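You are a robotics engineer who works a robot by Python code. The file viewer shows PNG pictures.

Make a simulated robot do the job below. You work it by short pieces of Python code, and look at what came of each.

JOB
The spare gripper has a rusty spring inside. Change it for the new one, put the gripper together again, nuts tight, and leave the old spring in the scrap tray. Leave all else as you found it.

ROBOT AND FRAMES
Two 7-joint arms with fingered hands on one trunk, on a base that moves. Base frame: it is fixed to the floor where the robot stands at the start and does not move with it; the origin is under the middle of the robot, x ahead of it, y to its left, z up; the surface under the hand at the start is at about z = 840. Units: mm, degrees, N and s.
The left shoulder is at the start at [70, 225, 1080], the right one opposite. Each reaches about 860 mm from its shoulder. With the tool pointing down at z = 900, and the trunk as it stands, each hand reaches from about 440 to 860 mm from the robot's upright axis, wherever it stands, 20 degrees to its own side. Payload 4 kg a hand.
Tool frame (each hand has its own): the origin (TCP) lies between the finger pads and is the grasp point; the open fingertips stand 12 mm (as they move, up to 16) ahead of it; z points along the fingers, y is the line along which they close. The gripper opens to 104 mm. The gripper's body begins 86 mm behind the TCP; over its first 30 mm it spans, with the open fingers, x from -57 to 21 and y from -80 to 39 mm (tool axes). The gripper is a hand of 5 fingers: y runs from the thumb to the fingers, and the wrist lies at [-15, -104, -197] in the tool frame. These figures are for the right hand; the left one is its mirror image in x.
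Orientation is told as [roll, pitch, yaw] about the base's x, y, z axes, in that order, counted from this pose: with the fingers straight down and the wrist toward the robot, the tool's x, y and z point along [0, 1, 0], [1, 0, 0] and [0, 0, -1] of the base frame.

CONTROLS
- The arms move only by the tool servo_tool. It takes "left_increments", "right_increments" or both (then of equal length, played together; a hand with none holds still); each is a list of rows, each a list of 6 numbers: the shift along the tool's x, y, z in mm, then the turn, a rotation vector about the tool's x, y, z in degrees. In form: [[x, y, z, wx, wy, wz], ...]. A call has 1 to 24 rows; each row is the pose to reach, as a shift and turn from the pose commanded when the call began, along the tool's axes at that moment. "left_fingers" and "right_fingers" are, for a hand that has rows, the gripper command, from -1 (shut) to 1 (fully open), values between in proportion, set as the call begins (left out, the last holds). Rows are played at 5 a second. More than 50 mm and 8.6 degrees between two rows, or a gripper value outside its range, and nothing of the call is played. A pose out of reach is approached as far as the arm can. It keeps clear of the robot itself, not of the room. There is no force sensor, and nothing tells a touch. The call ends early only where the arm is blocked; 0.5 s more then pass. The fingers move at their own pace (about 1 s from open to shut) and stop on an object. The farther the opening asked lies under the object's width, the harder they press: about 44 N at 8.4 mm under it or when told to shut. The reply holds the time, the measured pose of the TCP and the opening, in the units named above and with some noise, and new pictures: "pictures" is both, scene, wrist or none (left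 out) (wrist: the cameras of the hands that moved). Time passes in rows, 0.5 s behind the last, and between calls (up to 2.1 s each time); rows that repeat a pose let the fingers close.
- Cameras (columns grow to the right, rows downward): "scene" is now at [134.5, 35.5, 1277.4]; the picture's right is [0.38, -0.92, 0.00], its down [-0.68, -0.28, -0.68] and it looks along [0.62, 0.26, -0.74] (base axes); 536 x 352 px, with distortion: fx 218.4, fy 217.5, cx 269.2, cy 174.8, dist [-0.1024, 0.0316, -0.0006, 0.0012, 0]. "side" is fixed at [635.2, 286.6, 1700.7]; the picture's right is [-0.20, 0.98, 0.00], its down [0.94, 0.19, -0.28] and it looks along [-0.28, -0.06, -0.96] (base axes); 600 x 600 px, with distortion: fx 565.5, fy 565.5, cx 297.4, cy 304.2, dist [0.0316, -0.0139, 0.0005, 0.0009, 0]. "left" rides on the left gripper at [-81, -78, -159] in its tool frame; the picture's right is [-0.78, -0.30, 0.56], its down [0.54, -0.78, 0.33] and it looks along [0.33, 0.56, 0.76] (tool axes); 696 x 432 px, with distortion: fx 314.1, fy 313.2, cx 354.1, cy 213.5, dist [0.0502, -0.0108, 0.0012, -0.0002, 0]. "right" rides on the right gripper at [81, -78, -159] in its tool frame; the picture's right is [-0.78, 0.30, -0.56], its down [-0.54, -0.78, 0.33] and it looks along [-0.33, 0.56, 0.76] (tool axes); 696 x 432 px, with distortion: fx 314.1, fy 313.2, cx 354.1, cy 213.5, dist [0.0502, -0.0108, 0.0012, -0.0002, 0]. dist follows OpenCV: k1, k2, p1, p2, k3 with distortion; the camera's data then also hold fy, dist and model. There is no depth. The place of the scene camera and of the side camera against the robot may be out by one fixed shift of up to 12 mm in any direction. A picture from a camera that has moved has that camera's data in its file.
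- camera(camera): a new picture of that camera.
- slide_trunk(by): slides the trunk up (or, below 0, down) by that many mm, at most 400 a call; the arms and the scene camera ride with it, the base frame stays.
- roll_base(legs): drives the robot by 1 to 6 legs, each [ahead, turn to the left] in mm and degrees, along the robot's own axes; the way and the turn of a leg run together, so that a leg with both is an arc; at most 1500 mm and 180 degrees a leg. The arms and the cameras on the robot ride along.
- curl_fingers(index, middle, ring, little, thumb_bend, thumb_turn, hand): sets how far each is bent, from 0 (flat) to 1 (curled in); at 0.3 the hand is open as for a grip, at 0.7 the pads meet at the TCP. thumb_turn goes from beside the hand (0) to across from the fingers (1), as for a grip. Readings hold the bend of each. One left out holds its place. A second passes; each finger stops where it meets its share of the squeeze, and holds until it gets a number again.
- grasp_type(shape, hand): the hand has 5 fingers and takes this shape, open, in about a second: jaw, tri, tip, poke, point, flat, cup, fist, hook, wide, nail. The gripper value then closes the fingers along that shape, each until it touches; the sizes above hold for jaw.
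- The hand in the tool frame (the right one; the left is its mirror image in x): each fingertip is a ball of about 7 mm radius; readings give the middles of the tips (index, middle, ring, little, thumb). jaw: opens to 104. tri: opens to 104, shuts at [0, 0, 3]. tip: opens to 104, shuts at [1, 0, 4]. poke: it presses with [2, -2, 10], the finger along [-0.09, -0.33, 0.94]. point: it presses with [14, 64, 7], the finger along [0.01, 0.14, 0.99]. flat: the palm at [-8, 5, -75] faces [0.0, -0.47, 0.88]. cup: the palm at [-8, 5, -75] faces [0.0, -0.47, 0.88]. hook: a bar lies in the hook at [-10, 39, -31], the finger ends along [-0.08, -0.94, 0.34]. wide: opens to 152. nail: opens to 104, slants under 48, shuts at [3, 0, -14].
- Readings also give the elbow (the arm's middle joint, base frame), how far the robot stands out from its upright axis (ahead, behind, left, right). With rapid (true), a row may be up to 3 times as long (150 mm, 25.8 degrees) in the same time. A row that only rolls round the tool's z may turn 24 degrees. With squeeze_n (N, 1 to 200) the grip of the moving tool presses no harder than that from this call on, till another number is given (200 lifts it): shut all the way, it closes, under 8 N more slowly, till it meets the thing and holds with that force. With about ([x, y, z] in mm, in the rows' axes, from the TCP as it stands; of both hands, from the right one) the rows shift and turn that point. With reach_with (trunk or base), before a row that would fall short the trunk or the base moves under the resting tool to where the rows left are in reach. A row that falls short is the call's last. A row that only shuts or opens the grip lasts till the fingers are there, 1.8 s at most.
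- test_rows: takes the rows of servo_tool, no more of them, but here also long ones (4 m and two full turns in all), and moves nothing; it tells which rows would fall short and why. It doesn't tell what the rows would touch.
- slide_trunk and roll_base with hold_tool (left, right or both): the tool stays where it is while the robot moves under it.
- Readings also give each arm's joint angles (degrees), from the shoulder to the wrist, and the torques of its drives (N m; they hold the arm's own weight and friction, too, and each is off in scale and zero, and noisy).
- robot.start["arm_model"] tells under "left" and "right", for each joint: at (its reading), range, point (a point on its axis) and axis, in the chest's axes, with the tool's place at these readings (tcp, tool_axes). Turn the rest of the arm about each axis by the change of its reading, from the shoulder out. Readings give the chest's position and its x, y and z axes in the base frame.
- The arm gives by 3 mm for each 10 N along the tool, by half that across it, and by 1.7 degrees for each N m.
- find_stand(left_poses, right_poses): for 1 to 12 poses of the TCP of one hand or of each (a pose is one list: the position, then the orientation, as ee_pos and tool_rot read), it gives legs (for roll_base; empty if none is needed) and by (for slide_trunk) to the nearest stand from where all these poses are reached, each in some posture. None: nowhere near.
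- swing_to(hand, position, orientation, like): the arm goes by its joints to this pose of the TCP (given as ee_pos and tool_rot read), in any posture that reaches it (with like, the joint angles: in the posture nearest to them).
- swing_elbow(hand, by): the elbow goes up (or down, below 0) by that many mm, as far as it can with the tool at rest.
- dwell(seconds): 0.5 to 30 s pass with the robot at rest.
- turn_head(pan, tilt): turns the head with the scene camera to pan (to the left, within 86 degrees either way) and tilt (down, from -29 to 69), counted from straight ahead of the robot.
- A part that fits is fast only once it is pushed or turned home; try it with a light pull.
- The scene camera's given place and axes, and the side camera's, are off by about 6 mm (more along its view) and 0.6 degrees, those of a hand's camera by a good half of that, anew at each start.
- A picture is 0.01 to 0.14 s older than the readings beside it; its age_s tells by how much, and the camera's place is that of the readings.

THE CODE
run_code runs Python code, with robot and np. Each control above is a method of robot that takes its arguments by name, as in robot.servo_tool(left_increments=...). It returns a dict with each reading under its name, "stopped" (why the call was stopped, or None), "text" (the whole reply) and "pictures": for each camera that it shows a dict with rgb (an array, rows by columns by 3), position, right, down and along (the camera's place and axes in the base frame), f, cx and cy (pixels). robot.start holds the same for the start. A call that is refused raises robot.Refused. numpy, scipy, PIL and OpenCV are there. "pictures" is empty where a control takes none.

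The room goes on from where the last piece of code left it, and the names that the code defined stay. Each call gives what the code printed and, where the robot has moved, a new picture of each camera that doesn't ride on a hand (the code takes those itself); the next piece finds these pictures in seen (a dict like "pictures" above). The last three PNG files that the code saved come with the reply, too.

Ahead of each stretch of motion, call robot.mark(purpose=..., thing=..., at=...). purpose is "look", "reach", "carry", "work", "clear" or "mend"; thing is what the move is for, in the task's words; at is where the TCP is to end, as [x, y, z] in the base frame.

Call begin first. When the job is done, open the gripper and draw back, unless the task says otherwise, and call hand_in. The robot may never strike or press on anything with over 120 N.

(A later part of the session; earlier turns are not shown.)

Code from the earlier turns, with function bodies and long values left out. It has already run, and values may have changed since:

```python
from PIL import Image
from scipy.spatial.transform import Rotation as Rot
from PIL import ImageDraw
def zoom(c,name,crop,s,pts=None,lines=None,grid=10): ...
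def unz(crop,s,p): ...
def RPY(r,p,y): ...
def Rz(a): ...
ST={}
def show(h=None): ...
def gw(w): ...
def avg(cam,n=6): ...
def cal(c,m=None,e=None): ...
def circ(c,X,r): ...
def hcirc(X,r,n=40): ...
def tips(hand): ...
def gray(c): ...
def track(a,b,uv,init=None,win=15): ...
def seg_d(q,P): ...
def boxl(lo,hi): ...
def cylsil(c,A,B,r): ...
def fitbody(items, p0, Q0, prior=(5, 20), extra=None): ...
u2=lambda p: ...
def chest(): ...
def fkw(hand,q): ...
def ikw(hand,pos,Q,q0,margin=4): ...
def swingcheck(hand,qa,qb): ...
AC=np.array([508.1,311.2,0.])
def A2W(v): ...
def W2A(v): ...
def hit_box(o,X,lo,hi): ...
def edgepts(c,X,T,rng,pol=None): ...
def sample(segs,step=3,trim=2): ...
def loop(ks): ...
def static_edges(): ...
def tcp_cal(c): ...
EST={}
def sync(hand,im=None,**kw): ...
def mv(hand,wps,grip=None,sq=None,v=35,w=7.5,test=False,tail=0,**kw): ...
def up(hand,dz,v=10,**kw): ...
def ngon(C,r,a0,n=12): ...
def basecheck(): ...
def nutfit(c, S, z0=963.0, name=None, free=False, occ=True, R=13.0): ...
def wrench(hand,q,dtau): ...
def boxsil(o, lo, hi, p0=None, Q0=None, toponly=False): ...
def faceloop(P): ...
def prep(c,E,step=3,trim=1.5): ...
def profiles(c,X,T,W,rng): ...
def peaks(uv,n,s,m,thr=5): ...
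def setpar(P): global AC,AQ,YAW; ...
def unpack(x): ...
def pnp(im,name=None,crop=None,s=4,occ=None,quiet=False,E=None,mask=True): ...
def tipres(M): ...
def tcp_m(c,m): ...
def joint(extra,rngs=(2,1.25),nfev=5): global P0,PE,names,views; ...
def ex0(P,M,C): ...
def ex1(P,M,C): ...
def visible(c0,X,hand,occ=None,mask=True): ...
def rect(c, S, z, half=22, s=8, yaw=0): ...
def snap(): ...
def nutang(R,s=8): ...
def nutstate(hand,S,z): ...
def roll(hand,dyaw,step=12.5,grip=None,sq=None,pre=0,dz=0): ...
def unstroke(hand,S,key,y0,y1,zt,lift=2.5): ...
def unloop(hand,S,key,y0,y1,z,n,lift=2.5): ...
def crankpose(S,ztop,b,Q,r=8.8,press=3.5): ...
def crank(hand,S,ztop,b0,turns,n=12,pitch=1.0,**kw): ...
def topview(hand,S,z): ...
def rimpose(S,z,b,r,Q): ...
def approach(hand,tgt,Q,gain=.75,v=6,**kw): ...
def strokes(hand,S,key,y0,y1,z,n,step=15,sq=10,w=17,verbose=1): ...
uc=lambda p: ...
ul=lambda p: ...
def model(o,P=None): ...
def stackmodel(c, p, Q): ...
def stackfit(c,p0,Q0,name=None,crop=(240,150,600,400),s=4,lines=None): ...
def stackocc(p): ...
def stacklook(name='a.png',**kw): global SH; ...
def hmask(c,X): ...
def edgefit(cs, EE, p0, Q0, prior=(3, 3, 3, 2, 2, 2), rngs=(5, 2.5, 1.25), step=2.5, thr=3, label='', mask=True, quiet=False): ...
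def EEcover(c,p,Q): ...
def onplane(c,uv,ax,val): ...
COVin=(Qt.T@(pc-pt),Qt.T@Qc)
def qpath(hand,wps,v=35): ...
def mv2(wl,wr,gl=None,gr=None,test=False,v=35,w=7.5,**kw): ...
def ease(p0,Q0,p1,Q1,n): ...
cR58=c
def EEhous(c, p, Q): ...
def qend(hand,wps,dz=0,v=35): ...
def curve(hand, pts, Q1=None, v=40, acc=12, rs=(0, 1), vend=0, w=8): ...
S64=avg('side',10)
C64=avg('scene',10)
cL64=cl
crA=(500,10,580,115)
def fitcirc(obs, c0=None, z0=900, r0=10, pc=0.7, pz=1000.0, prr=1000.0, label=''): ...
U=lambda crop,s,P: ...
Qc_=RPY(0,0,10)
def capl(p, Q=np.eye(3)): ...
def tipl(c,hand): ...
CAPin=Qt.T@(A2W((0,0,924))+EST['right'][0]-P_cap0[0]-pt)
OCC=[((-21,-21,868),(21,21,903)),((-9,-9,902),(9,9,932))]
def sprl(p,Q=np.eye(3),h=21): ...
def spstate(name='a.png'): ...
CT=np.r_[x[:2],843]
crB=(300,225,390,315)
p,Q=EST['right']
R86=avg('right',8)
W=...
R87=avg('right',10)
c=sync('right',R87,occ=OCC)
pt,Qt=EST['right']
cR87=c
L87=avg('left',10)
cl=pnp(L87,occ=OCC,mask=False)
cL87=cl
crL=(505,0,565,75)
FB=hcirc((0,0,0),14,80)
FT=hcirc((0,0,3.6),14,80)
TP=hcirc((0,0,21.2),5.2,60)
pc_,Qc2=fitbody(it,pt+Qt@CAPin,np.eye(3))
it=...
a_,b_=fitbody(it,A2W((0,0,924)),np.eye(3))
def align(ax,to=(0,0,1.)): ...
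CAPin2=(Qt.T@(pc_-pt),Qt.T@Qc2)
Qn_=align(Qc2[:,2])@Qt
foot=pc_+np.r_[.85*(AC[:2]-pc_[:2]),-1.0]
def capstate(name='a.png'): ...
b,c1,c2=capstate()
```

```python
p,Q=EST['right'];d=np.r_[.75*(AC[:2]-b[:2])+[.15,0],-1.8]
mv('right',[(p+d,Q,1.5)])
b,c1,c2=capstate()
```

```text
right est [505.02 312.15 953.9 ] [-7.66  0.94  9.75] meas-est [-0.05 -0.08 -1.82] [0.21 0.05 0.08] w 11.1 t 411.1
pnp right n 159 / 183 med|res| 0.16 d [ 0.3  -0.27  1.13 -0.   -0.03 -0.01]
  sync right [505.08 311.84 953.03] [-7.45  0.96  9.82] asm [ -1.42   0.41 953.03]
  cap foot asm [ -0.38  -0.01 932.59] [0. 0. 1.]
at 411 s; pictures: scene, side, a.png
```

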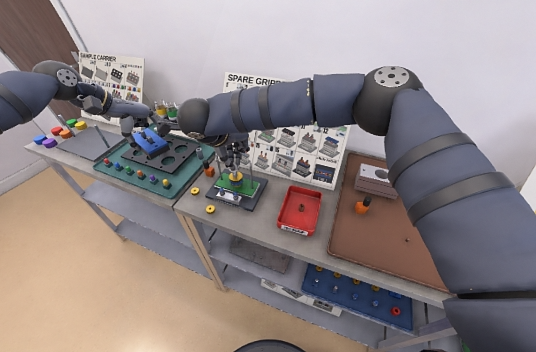

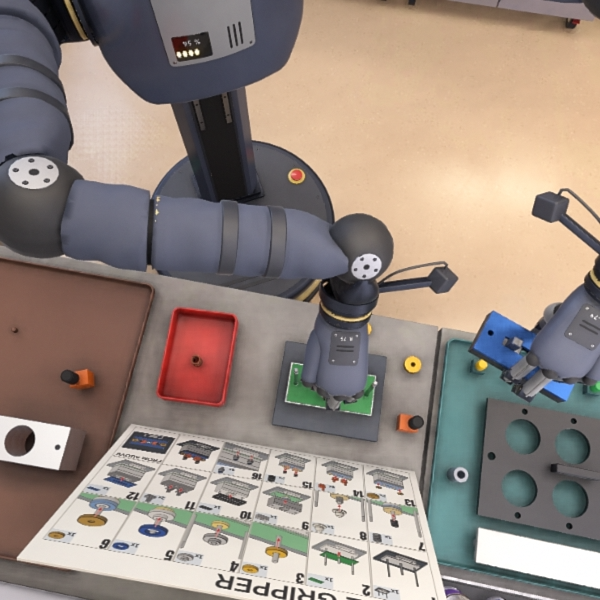

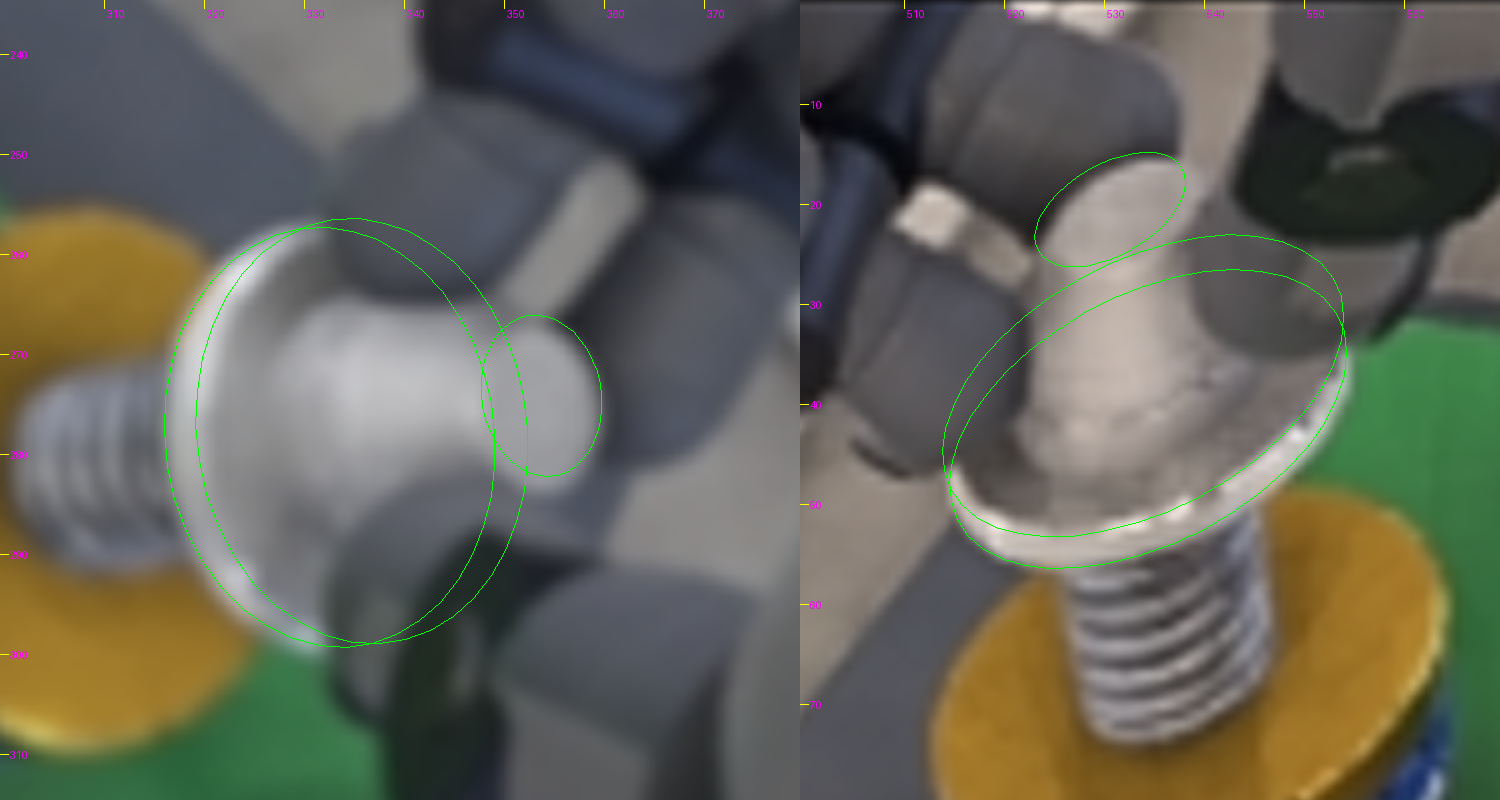

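```python
robot.mark(purpose='work',thing='white cap onto the shaft',at=[505.7,311.9,942])
p,Q=EST['right']
mv('right',[(p+[.65,.1,-1],Q,1.3),(p+[.65,.1,-10],Q,1.8)])
b,c1,c2=capstate();tips('right')
```

```text
right est [505.73 311.94 943.03] [-7.45  0.96  9.82] meas-est [1.28 0.49 0.42] [-0.14 -0.04 -0.01] w 11.1 t 412.8
pnp right n 156 / 179 med|res| 0.19 d [-0.35  0.3   1.07  0.03 -0.03 -0.03]
  sync right [506.21 312.49 944.48] [-7.57  0.89  9.79] asm [ -0.26   1.02 944.48]
  cap foot asm [  0.8    0.55 924.04] [0. 0. 1.]
tips [[9.0, 12.3, 2.8], [-9.3, 9.9, 2.7], [-25.1, -4.1, -65.5], [-36.3, -4.8, -69.9], [-0.8, -12.4, 1.1]] w 11.1 tq [15.58, -0.17, 4.52, -2.46, -0.48, -0.05, 0.53]
at 413 s; pictures: scene, side, a.png
```

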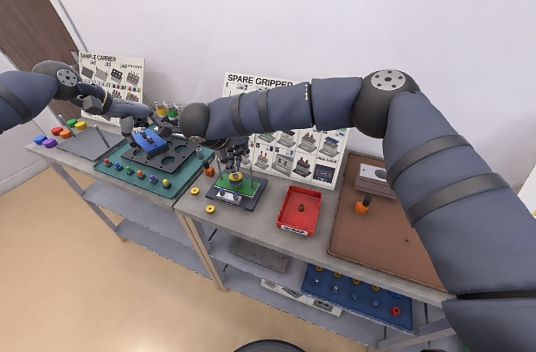

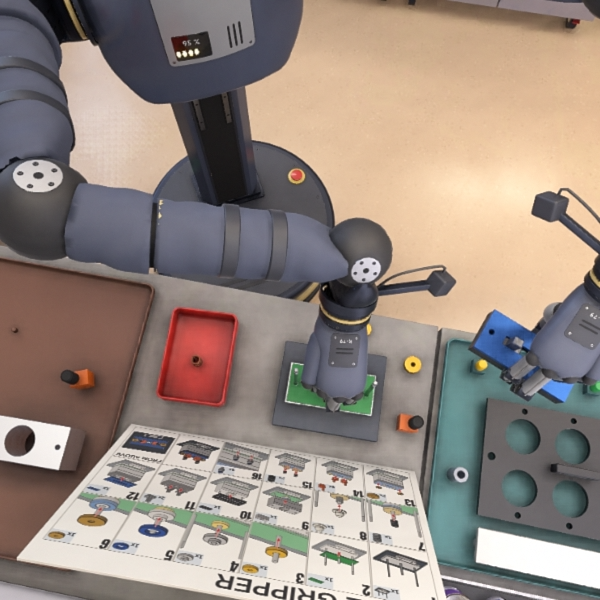

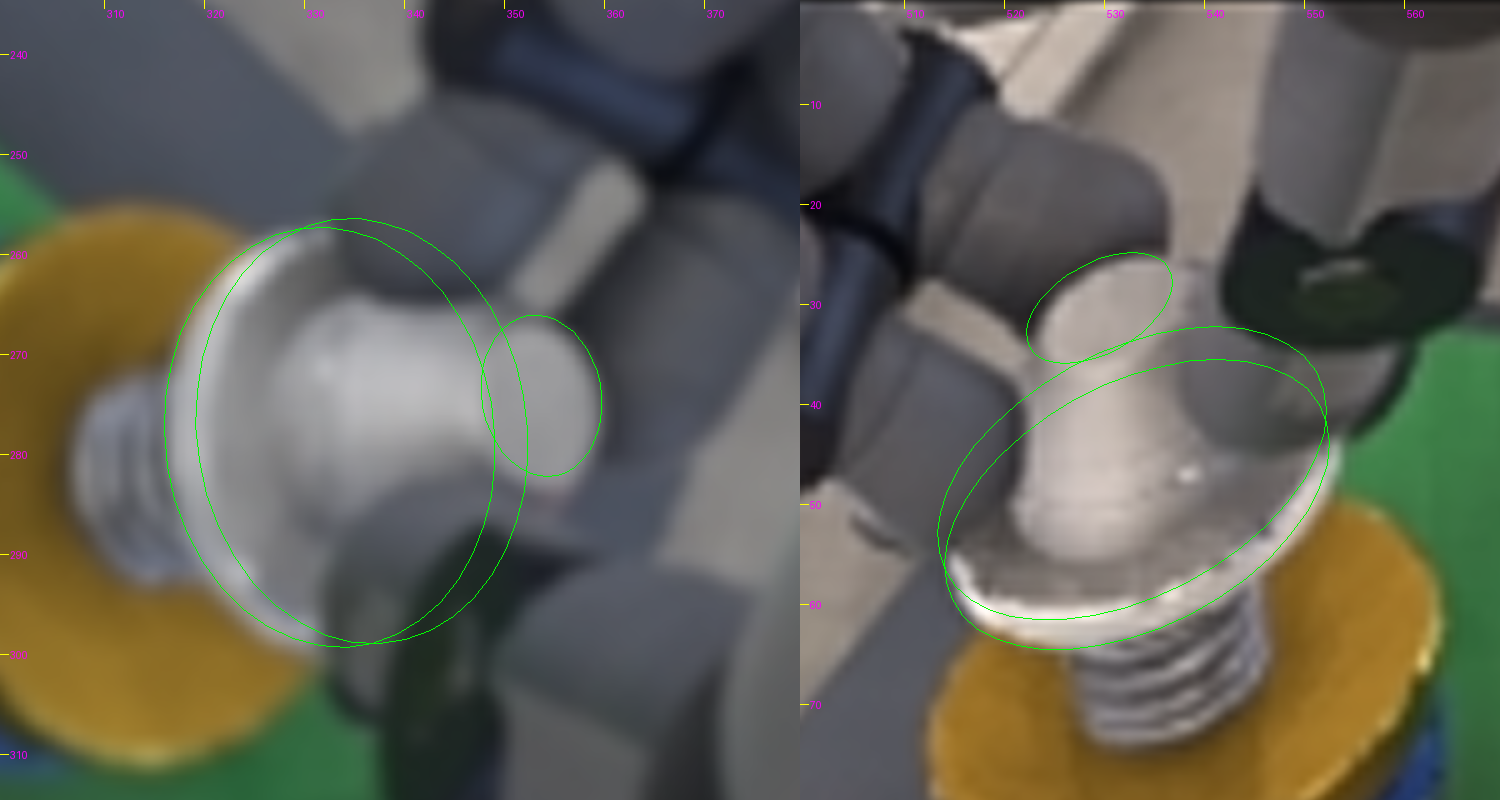

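```python
p,Q=EST['right']
mv('right',[(p+[-.3,-.3,-3.5],Q,1.8)])
b,c1,c2=capstate('b.png')
robot.mark(purpose='clear',thing='white cap',at=[506,308,985])
p,Q=EST['right']
mv('right',[(p+[0,0,1],Q,1),(p+[0,0,2],Q,1),(p+[0,0,12],Q,10),(p+[0,-3,42],RPY(0,0,8),16)],grip=gw(34))
L88=avg('left',10);cl=pnp(L88,occ=OCC,mask=False);R88=avg('right',8);c=sync('right',R88,occ=OCC)
A=zoom(cl,None,crA,9,lines=capl(A2W((0,0,923.7)))[:2]+capl(A2W((0,0,923.7)))[4:]);B=zoom(cL64,None,crA,9,lines=capl(A2W((0,0,923.7)))[:2]+capl(A2W((0,0,923.7)))[4:])
Wd=Image.new('RGB',(1440,945));Wd.paste(A,(0,0));Wd.paste(B,(720,0));Wd.save('a.png')
```

```text
right est [505.91 312.19 940.98] [-7.57  0.89  9.79] meas-est [0.63 0.98 2.88] [ 0.15 -0.21  0.04] w 10.6 t 413.7
pnp right n 155 / 178 med|res| 0.15 d [ 0.66 -1.29 -0.03  0.   -0.02 -0.02]
  sync right [506.17 312.31 944.42] [-7.42  0.66  9.81] asm [ -0.32   0.84 944.42]
  cap foot asm [  0.83   0.44 923.99] [-0. -0.  1.]
right est [506.17 309.31 986.42] [-0.  0.  8.] meas-est [-0.64 -0.28 -3.38] [-0.45  0.02  0.14] w 34.3 t 415.3
pnp left n 194 / 247 med|res| 0.1 d [-0.02  0.75 -0.05  0.    0.01  0.01]
pnp right n 215 / 229 med|res| 0.15 d [ 1.05  0.19 -1.09  0.01 -0.02 -0.03]
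  sync right [505.73 309.33 982.72] [-0.44 -0.    8.11] asm [ -0.86  -2.12 982.72]
at 415 s; pictures: scene, side, b.png, a.png
```

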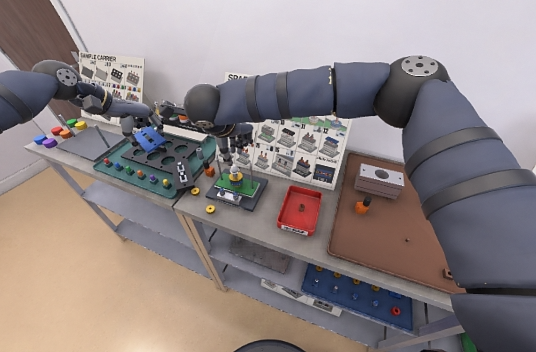

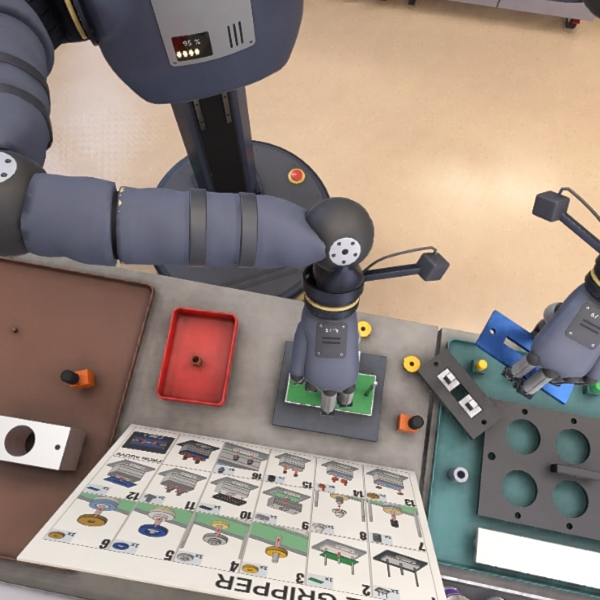

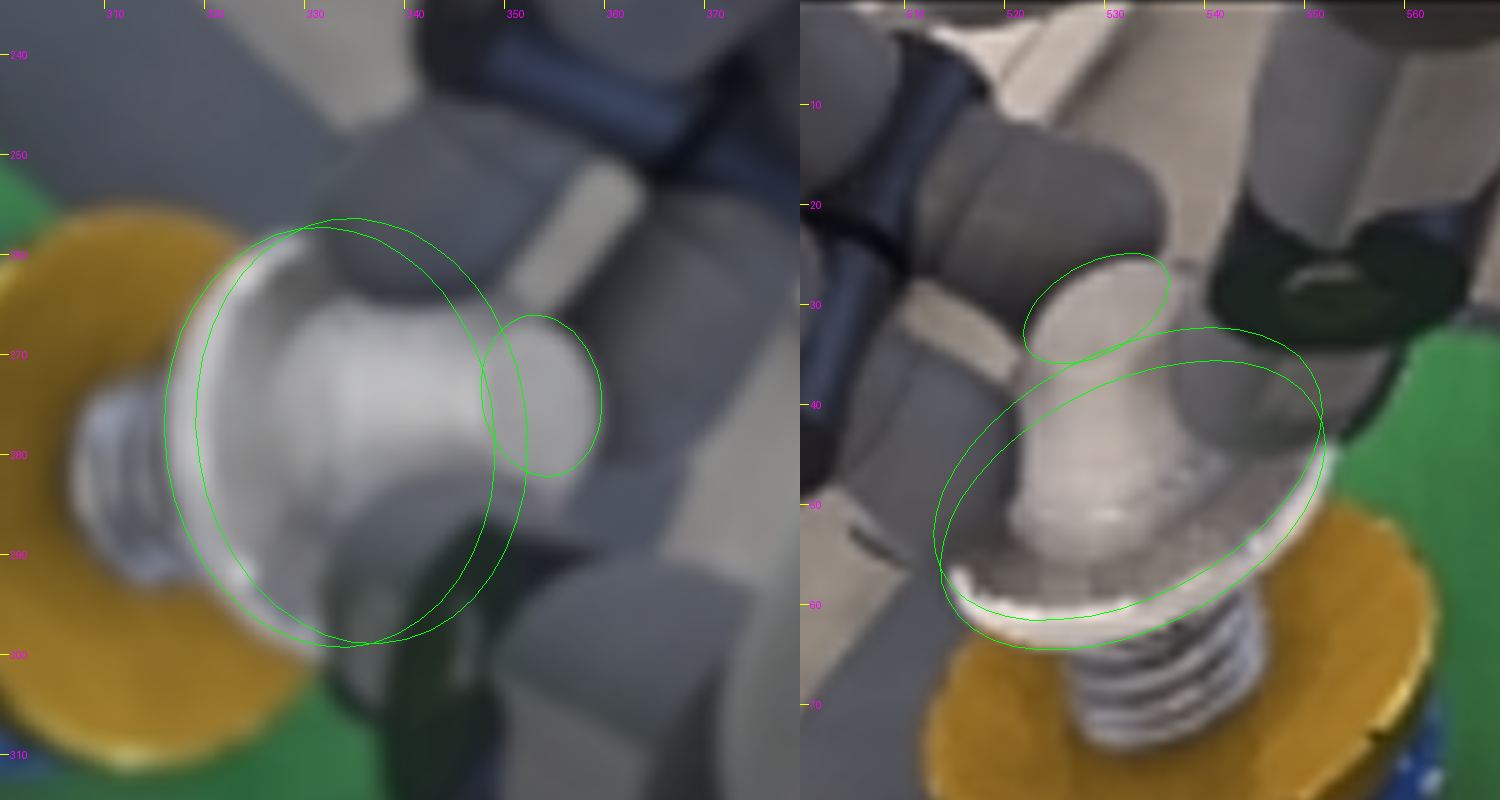

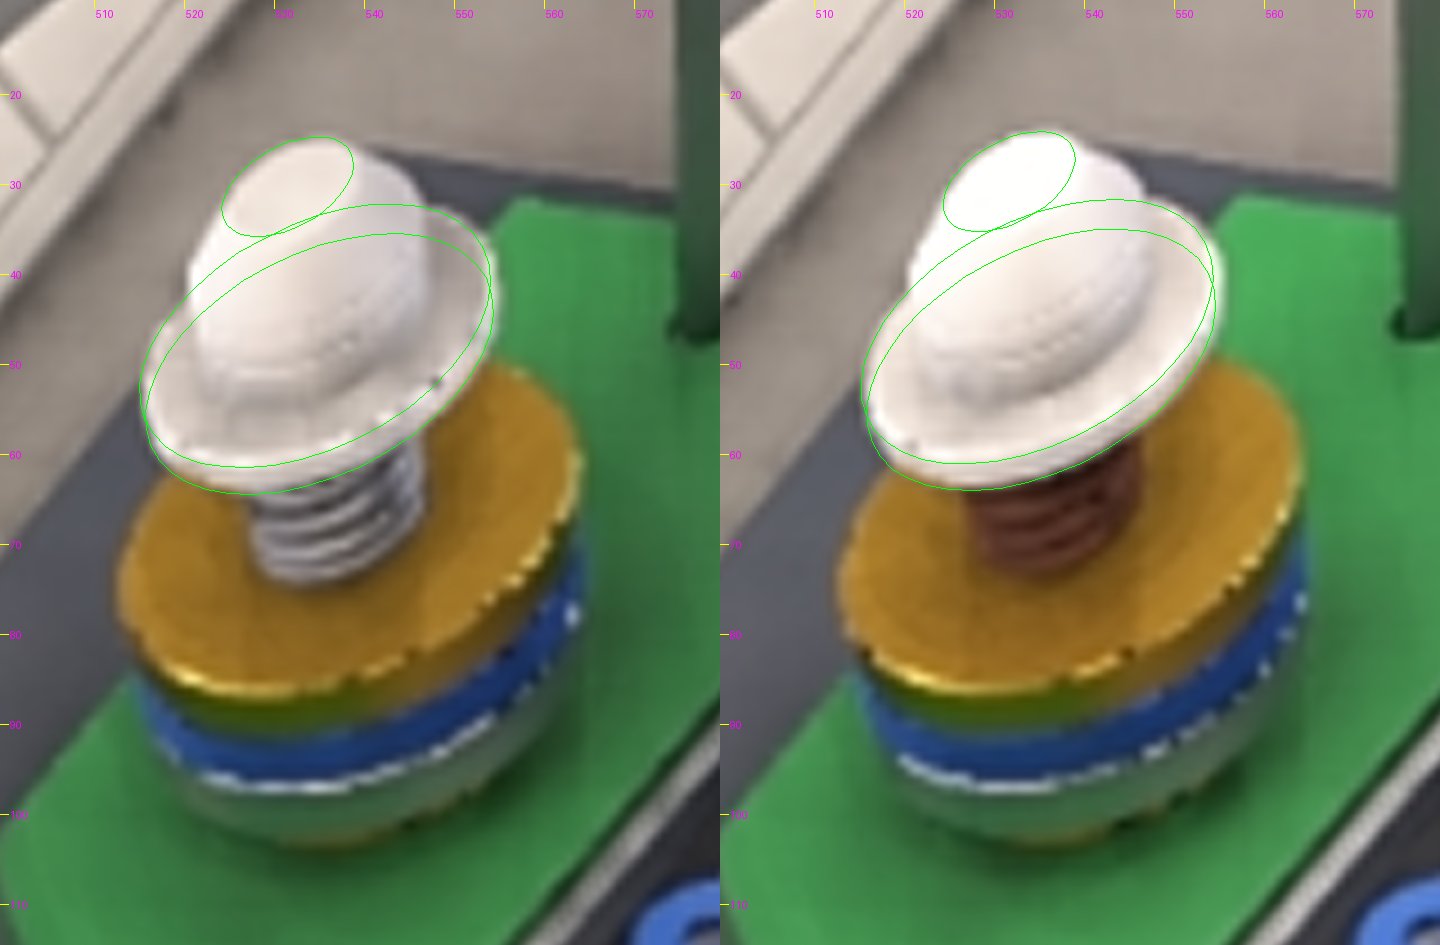

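```python
S89=avg('side',12);C89=avg('scene',12);L89=avg('left',10);show();tips('left')
zoom(S89,'a.png',(380,290,600,520),6)
Image.fromarray(L89['rgb']).resize((1392,864),Image.BICUBIC).save('b.png')
A=zoom(C89,None,(90,100,230,220),6);B=zoom(C64,None,(90,100,230,220),6)
Wd=Image.new('RGB',(1680,720));Wd.paste(A,(0,0));Wd.paste(B,(840,0));Wd.save('c.png')
```

```text
left pos [444.5, 536.8, 1010.4] rot [0.1, -0.1, -19.9] w 37.3 tri q [104.3, 45.8, -102.5, 72.2, 117.2, -57.6, -29.3]
right pos [506.4, 308.9, 982.3] rot [-0.4, 0.2, 8.3] w 34.3 tri q [106.3, 7.1, -105.0, 84.8, -109.2, 84.9, -79.2]
t 415.3 stopped None
tips [[-8.7, 26.5, 4.3], [9.0, 25.3, 4.1], [25.1, -8.1, -59.4], [36.5, -8.6, -64.5], [0.8, -27.3, 3.5]] w 37.3 tq [16.22, -1.02, 9.35, -0.42, 0.34, 0.87, 0.25]
at 415 s; pictures: a.png, b.png, c.png
```

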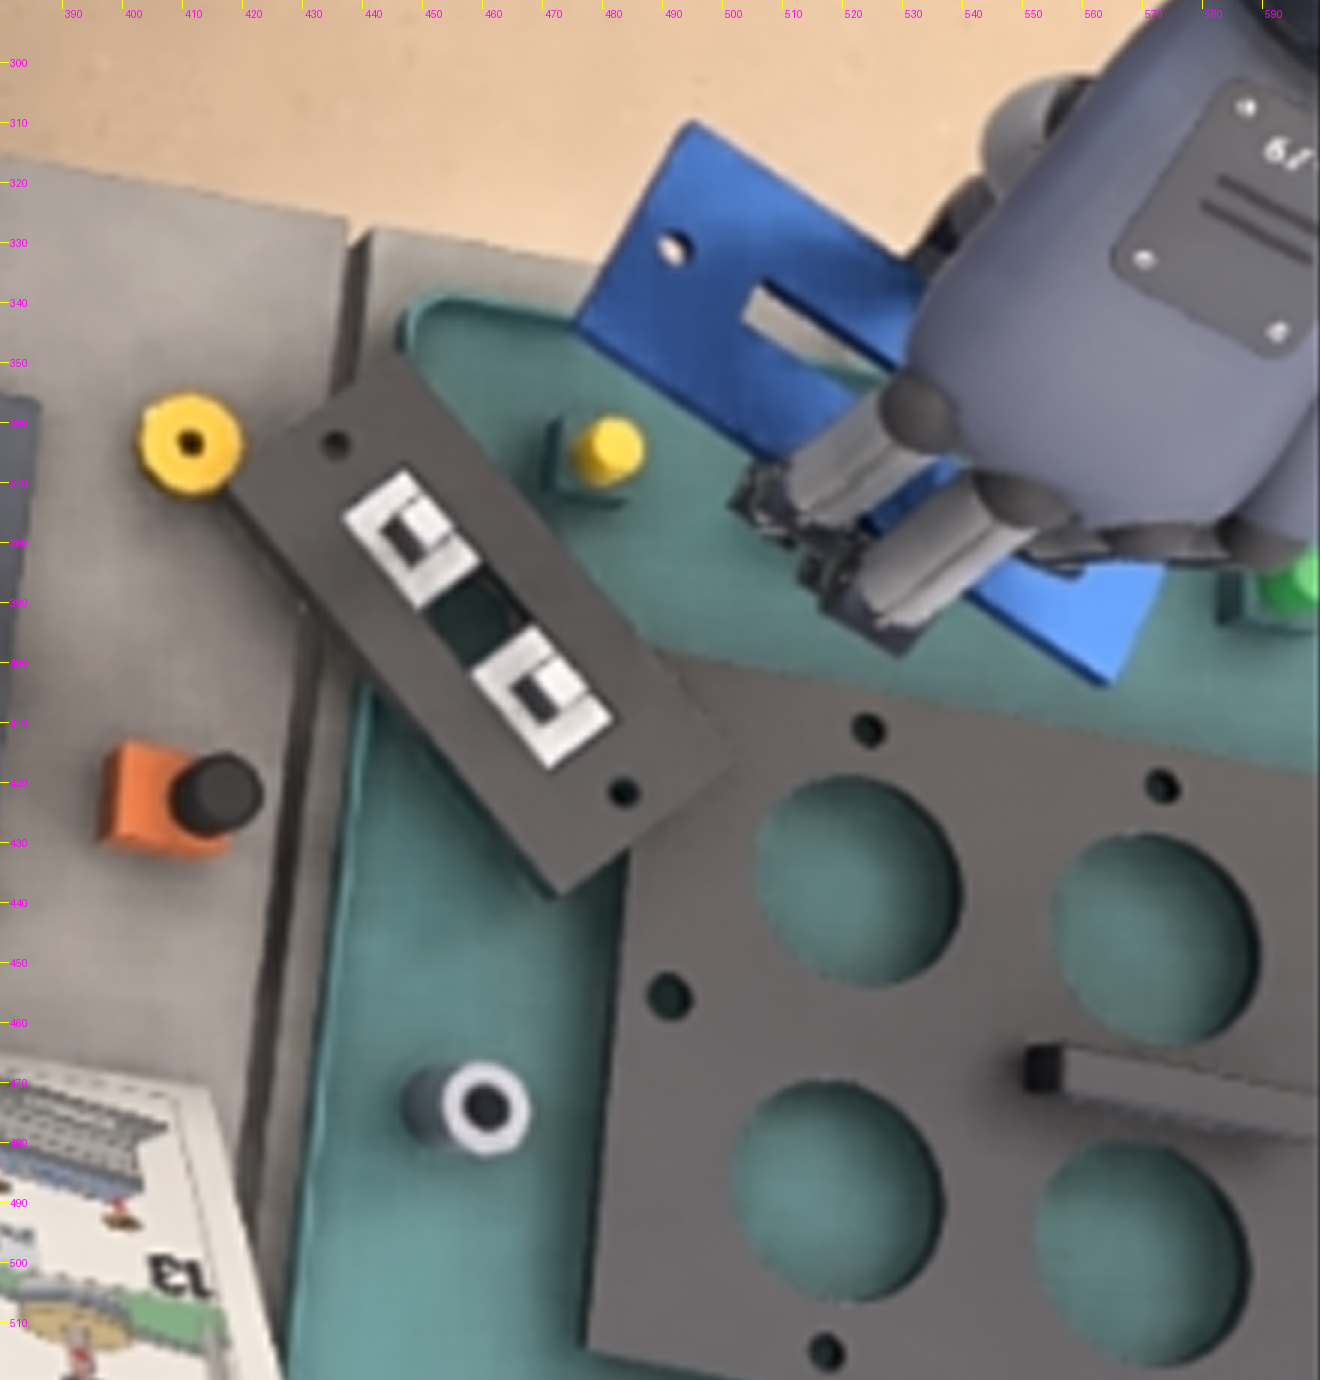

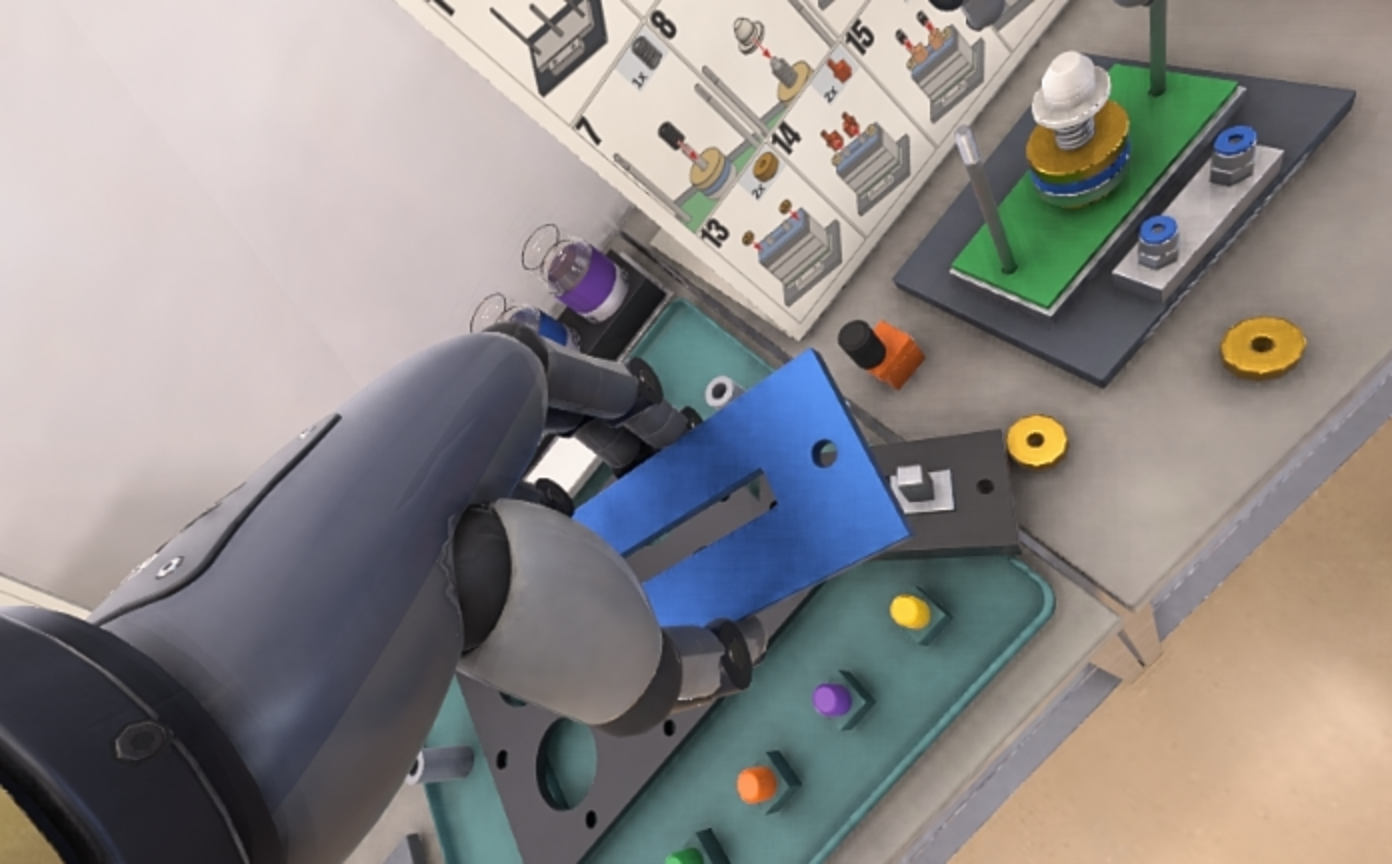

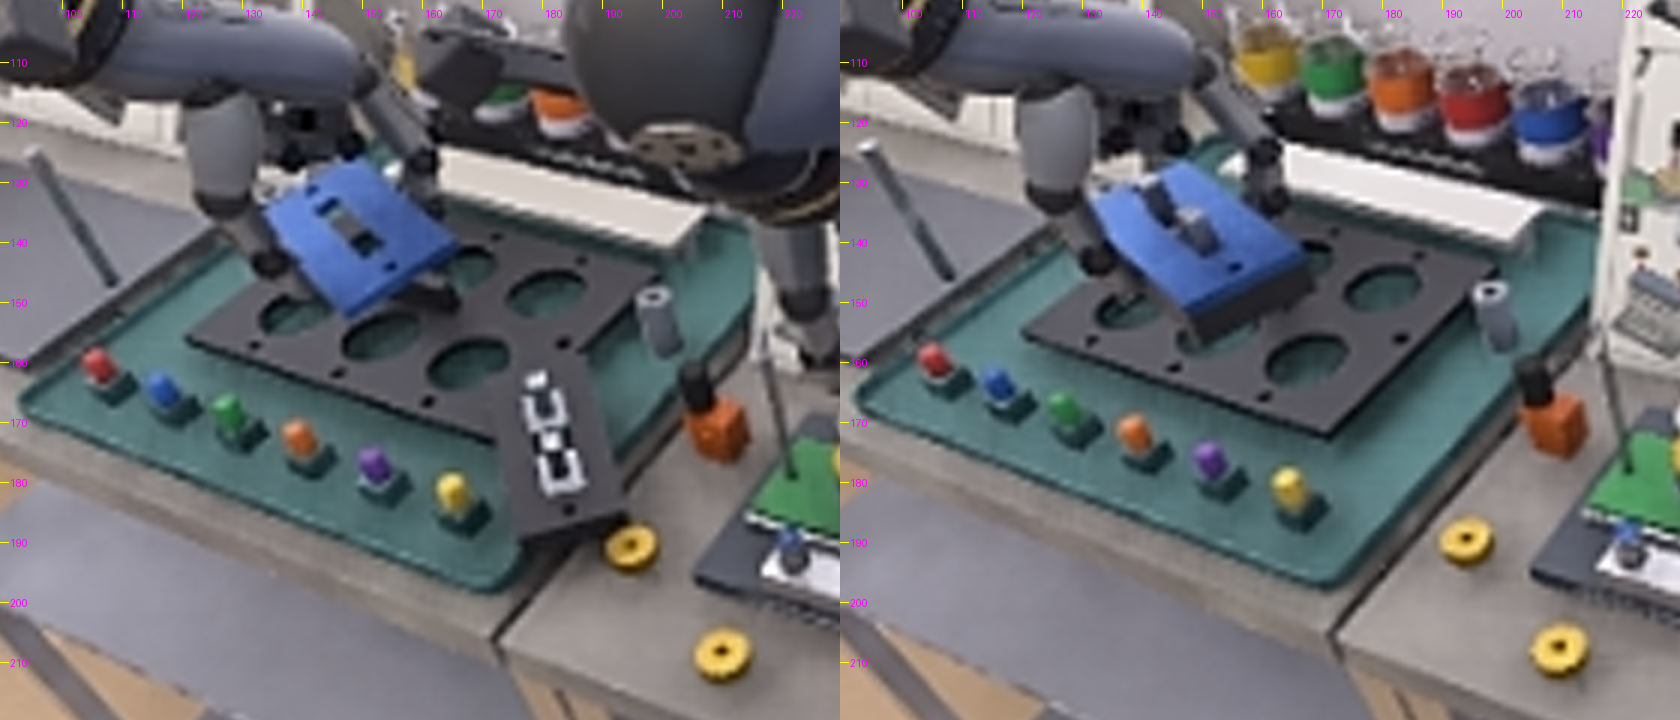

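```python
names=['L55','L56','L58','L60','L64','L70','L76','L83','L84','L87']
ims_=[(n,globals()[n]) for n in names]+[('c2',c2),('L89',L89)]
Wd=Image.new('RGB',(4*450,3*450))
for i,(n,im) in enumerate(ims_):
    a=zoom(im,None,(300,170,480,350),2.5,grid=0);ImageDraw.Draw(a).text((3,3),n,fill=(255,255,0));Wd.paste(a,((i%4)*450,(i//4)*450))
Wd.save('a.png')
uv=[(491,456),(517,515),(524,411),(573,421),(460,474),(481,365),(405,422),(411,364),(363,329),(453,340),(553,467)]
print(np.round(track(S64,S89,uv,win=11)-np.array(uv),2).tolist())
d=np.abs(S89['rgb'].astype(int)-S64['rgb'].astype(int)).sum(2);Image.fromarray(np.clip(d*2,0,255).astype(np.uint8)[280:,260:]).resize((1020,960)).save('b.png')
```

```text
[[0.09, 0.13], [0.12, 0.08], [0.0, 0.13], [0.07, 0.05], [0.03, 0.03], [0.5, -0.52], [-0.07, 0.0], [-1.11, -0.61], [0.08, -0.14], [-0.02, -0.13], [0.08, 0.15]]
at 415 s; pictures: a.png, b.png
```

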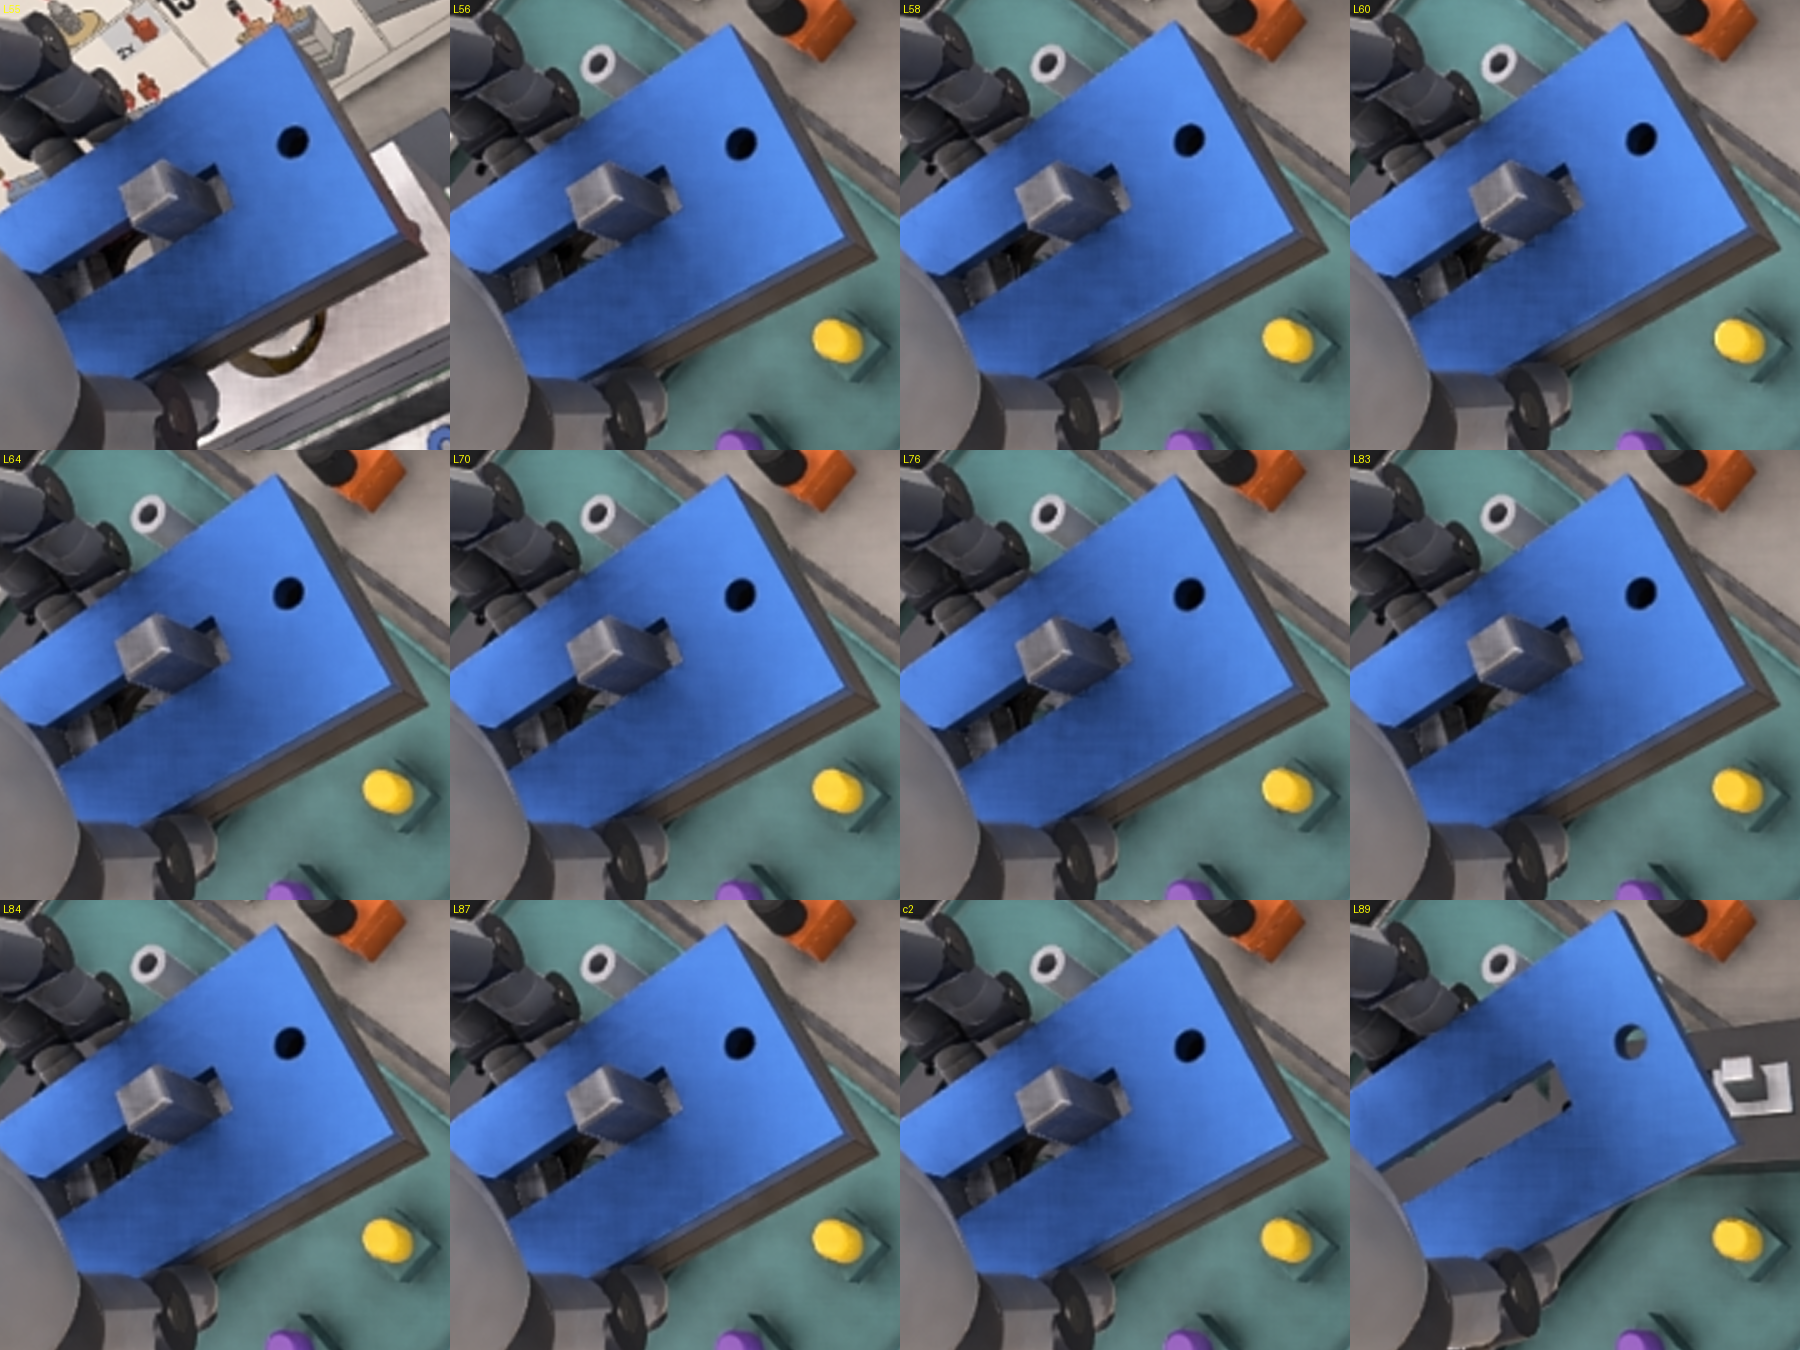

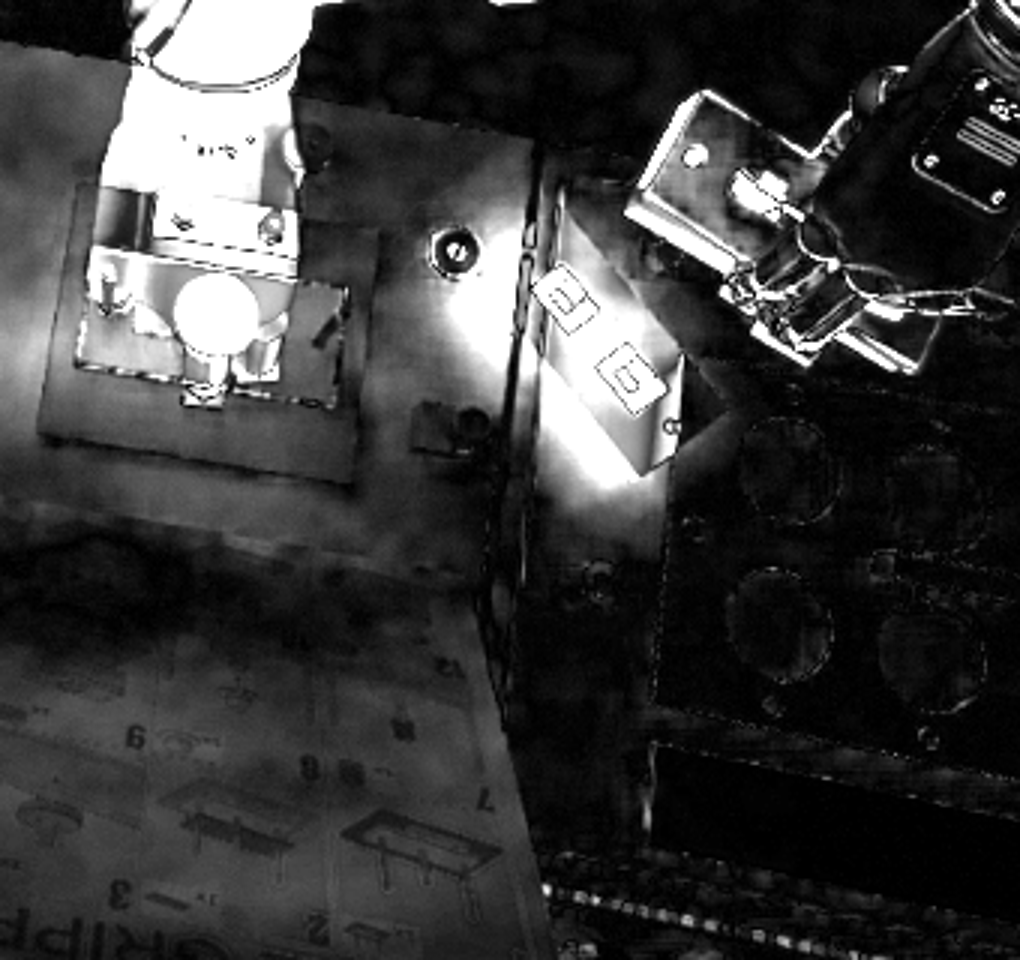

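```python
cl=pnp(L89,occ=OCC,mask=False);EST['left']=tcp_cal(cl);pt,Qt=EST['left'];cL89=cl;cs=cal(S89);cc=cal(C89)
crS=(380,290,600,520)
it=[(cl,'p',m,np.array(p)/2-.25,.5) for m,p in [((28,-62,0),(812,349)),((-28,-62,0),(911,536)),((0,-52,0),(824,453)),((5.5,-33.5,0),(763,468))]]
it+=[(cs,'p',m,unz(crS,6,p),.7) for m,p in [((-28,-62,0),(692,122)),((28,-62,0),(578,322)),((28,62,0),(1113,683)),((0,-52,0),(676,247))]]
it+=[(cc,'p',m,unz((90,100,230,220),6,p),1.) for m,p in [((-28,-62,0),(347,310)),((28,-62,0),(455,238)),((28,62,0),(365,160)),((-28,62,0),(262,205))]]
pc,Qc=fitbody(it,pt+Qt@COVin[0],Qt@COVin[1]);print(pc,Rot.from_matrix(Qc).as_euler('xyz',degrees=True),Qt.T@(pc-pt))
pc,Qc=edgefit(cl,EEcover,pc,Qc,label='cover');COVin2=(Qt.T@(pc-pt),Qt.T@Qc);print(COVin2[0],Rot.from_matrix(Qc).as_euler('xyz',degrees=True))
# black plate, origin middle of its top face
it=[(cs,'p',m,unz(crS,6,p),.5) for m,p in [((0,-52,0),(336,443)),((0,52,0),(624,792)),((28,62,0),(560,893)),((28,-62,0),(226,482)),((-28,-62,0),(398,345))]]
it+=[(cl,'p',m,np.array(p)/2-.25,.5) for m,p in [((0,-52,0),(985,486)),((28,-62,0),(1000,430)),((-28,-62,0),(1019,545))]]
it+=[(cc,'p',m,unz((90,100,230,220),6,p),1.) for m,p in [((0,-52,0),(569,510)),((28,-62,0),(627,513)),((-28,-62,0),(520,538))]]
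pb,Qb=fitbody(it,np.array([480,490,875.]),Rz(-45),prior=(30,30));print(pb,Rot.from_matrix(Qb).as_euler('xyz',degrees=True),Qb[:,2])
BL=boxl((-28,-62,-17),(28,62,0))
zoom(cs,'a.png',crS,6,lines=[pb+L@Qb.T for L in BL]+[pc+L@Qc.T for L in boxl((-28,-62,-6),(28,62,0))[1:2]])
zoom(cl,'b.png',(280,160,560,360),5,lines=[pb+L@Qb.T for L in BL]+[pc+L@Qc.T for L in boxl((-28,-62,-6),(28,62,0))]+[circ(cl,pt+Qt@np.array(ST['left_fingertips'][i]),7) for i in(0,1,4)])
crT=(140,290,290,430)
zoom(cal(S89),'c.png',crT,7)
```

```text
pnp left n 194 / 247 med|res| 0.1 d [-0.01  0.75 -0.05  0.    0.01  0.01]
res [ 0.2 -1.6 -0.4 -0.4  1.2  0.8 -1.   1.2 -0.3 -0.4 -0.6  0.7 -0.8  1.6 -0.1  0.6 -1.8  0.8 -0.8  0.1 -2.6 -1.3 -2.6  1.8] sd [0.37 0.16 0.6  0.62 0.98 0.29]
[ 445.23  535.37 1021.03] [ -5.12  -9.81 -22.86] [  0.2    1.22 -10.12]
cover p [ 444.92  535.66 1022.06] asm [ -53.63  226.22 1022.06] rot [ -5.29  -9.62 -24.64] n 52 res 0.08 sd [0.67 0.27 1.53 1.28 1.08 0.39]
[  0.37   0.82 -11.15] [ -5.29  -9.62 -22.61]
res [ 0.2  0.6 -0.1 -0.8  0.4  1.  -1.5 -0.3  0.   0.1  0.1  1.3  0.2 -0.6 -0.1 -0.5 -1.1 -0.  -0.9 -0.6 -1.8 -0.1] sd [0.43 0.49 2.01 1.66 1.87 0.49]
[475.6  496.71 869.43] [  0.93   5.64 -42.24] [ 0.06 -0.08  1.  ]
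at 415 s; pictures: a.png, b.png, c.png
```

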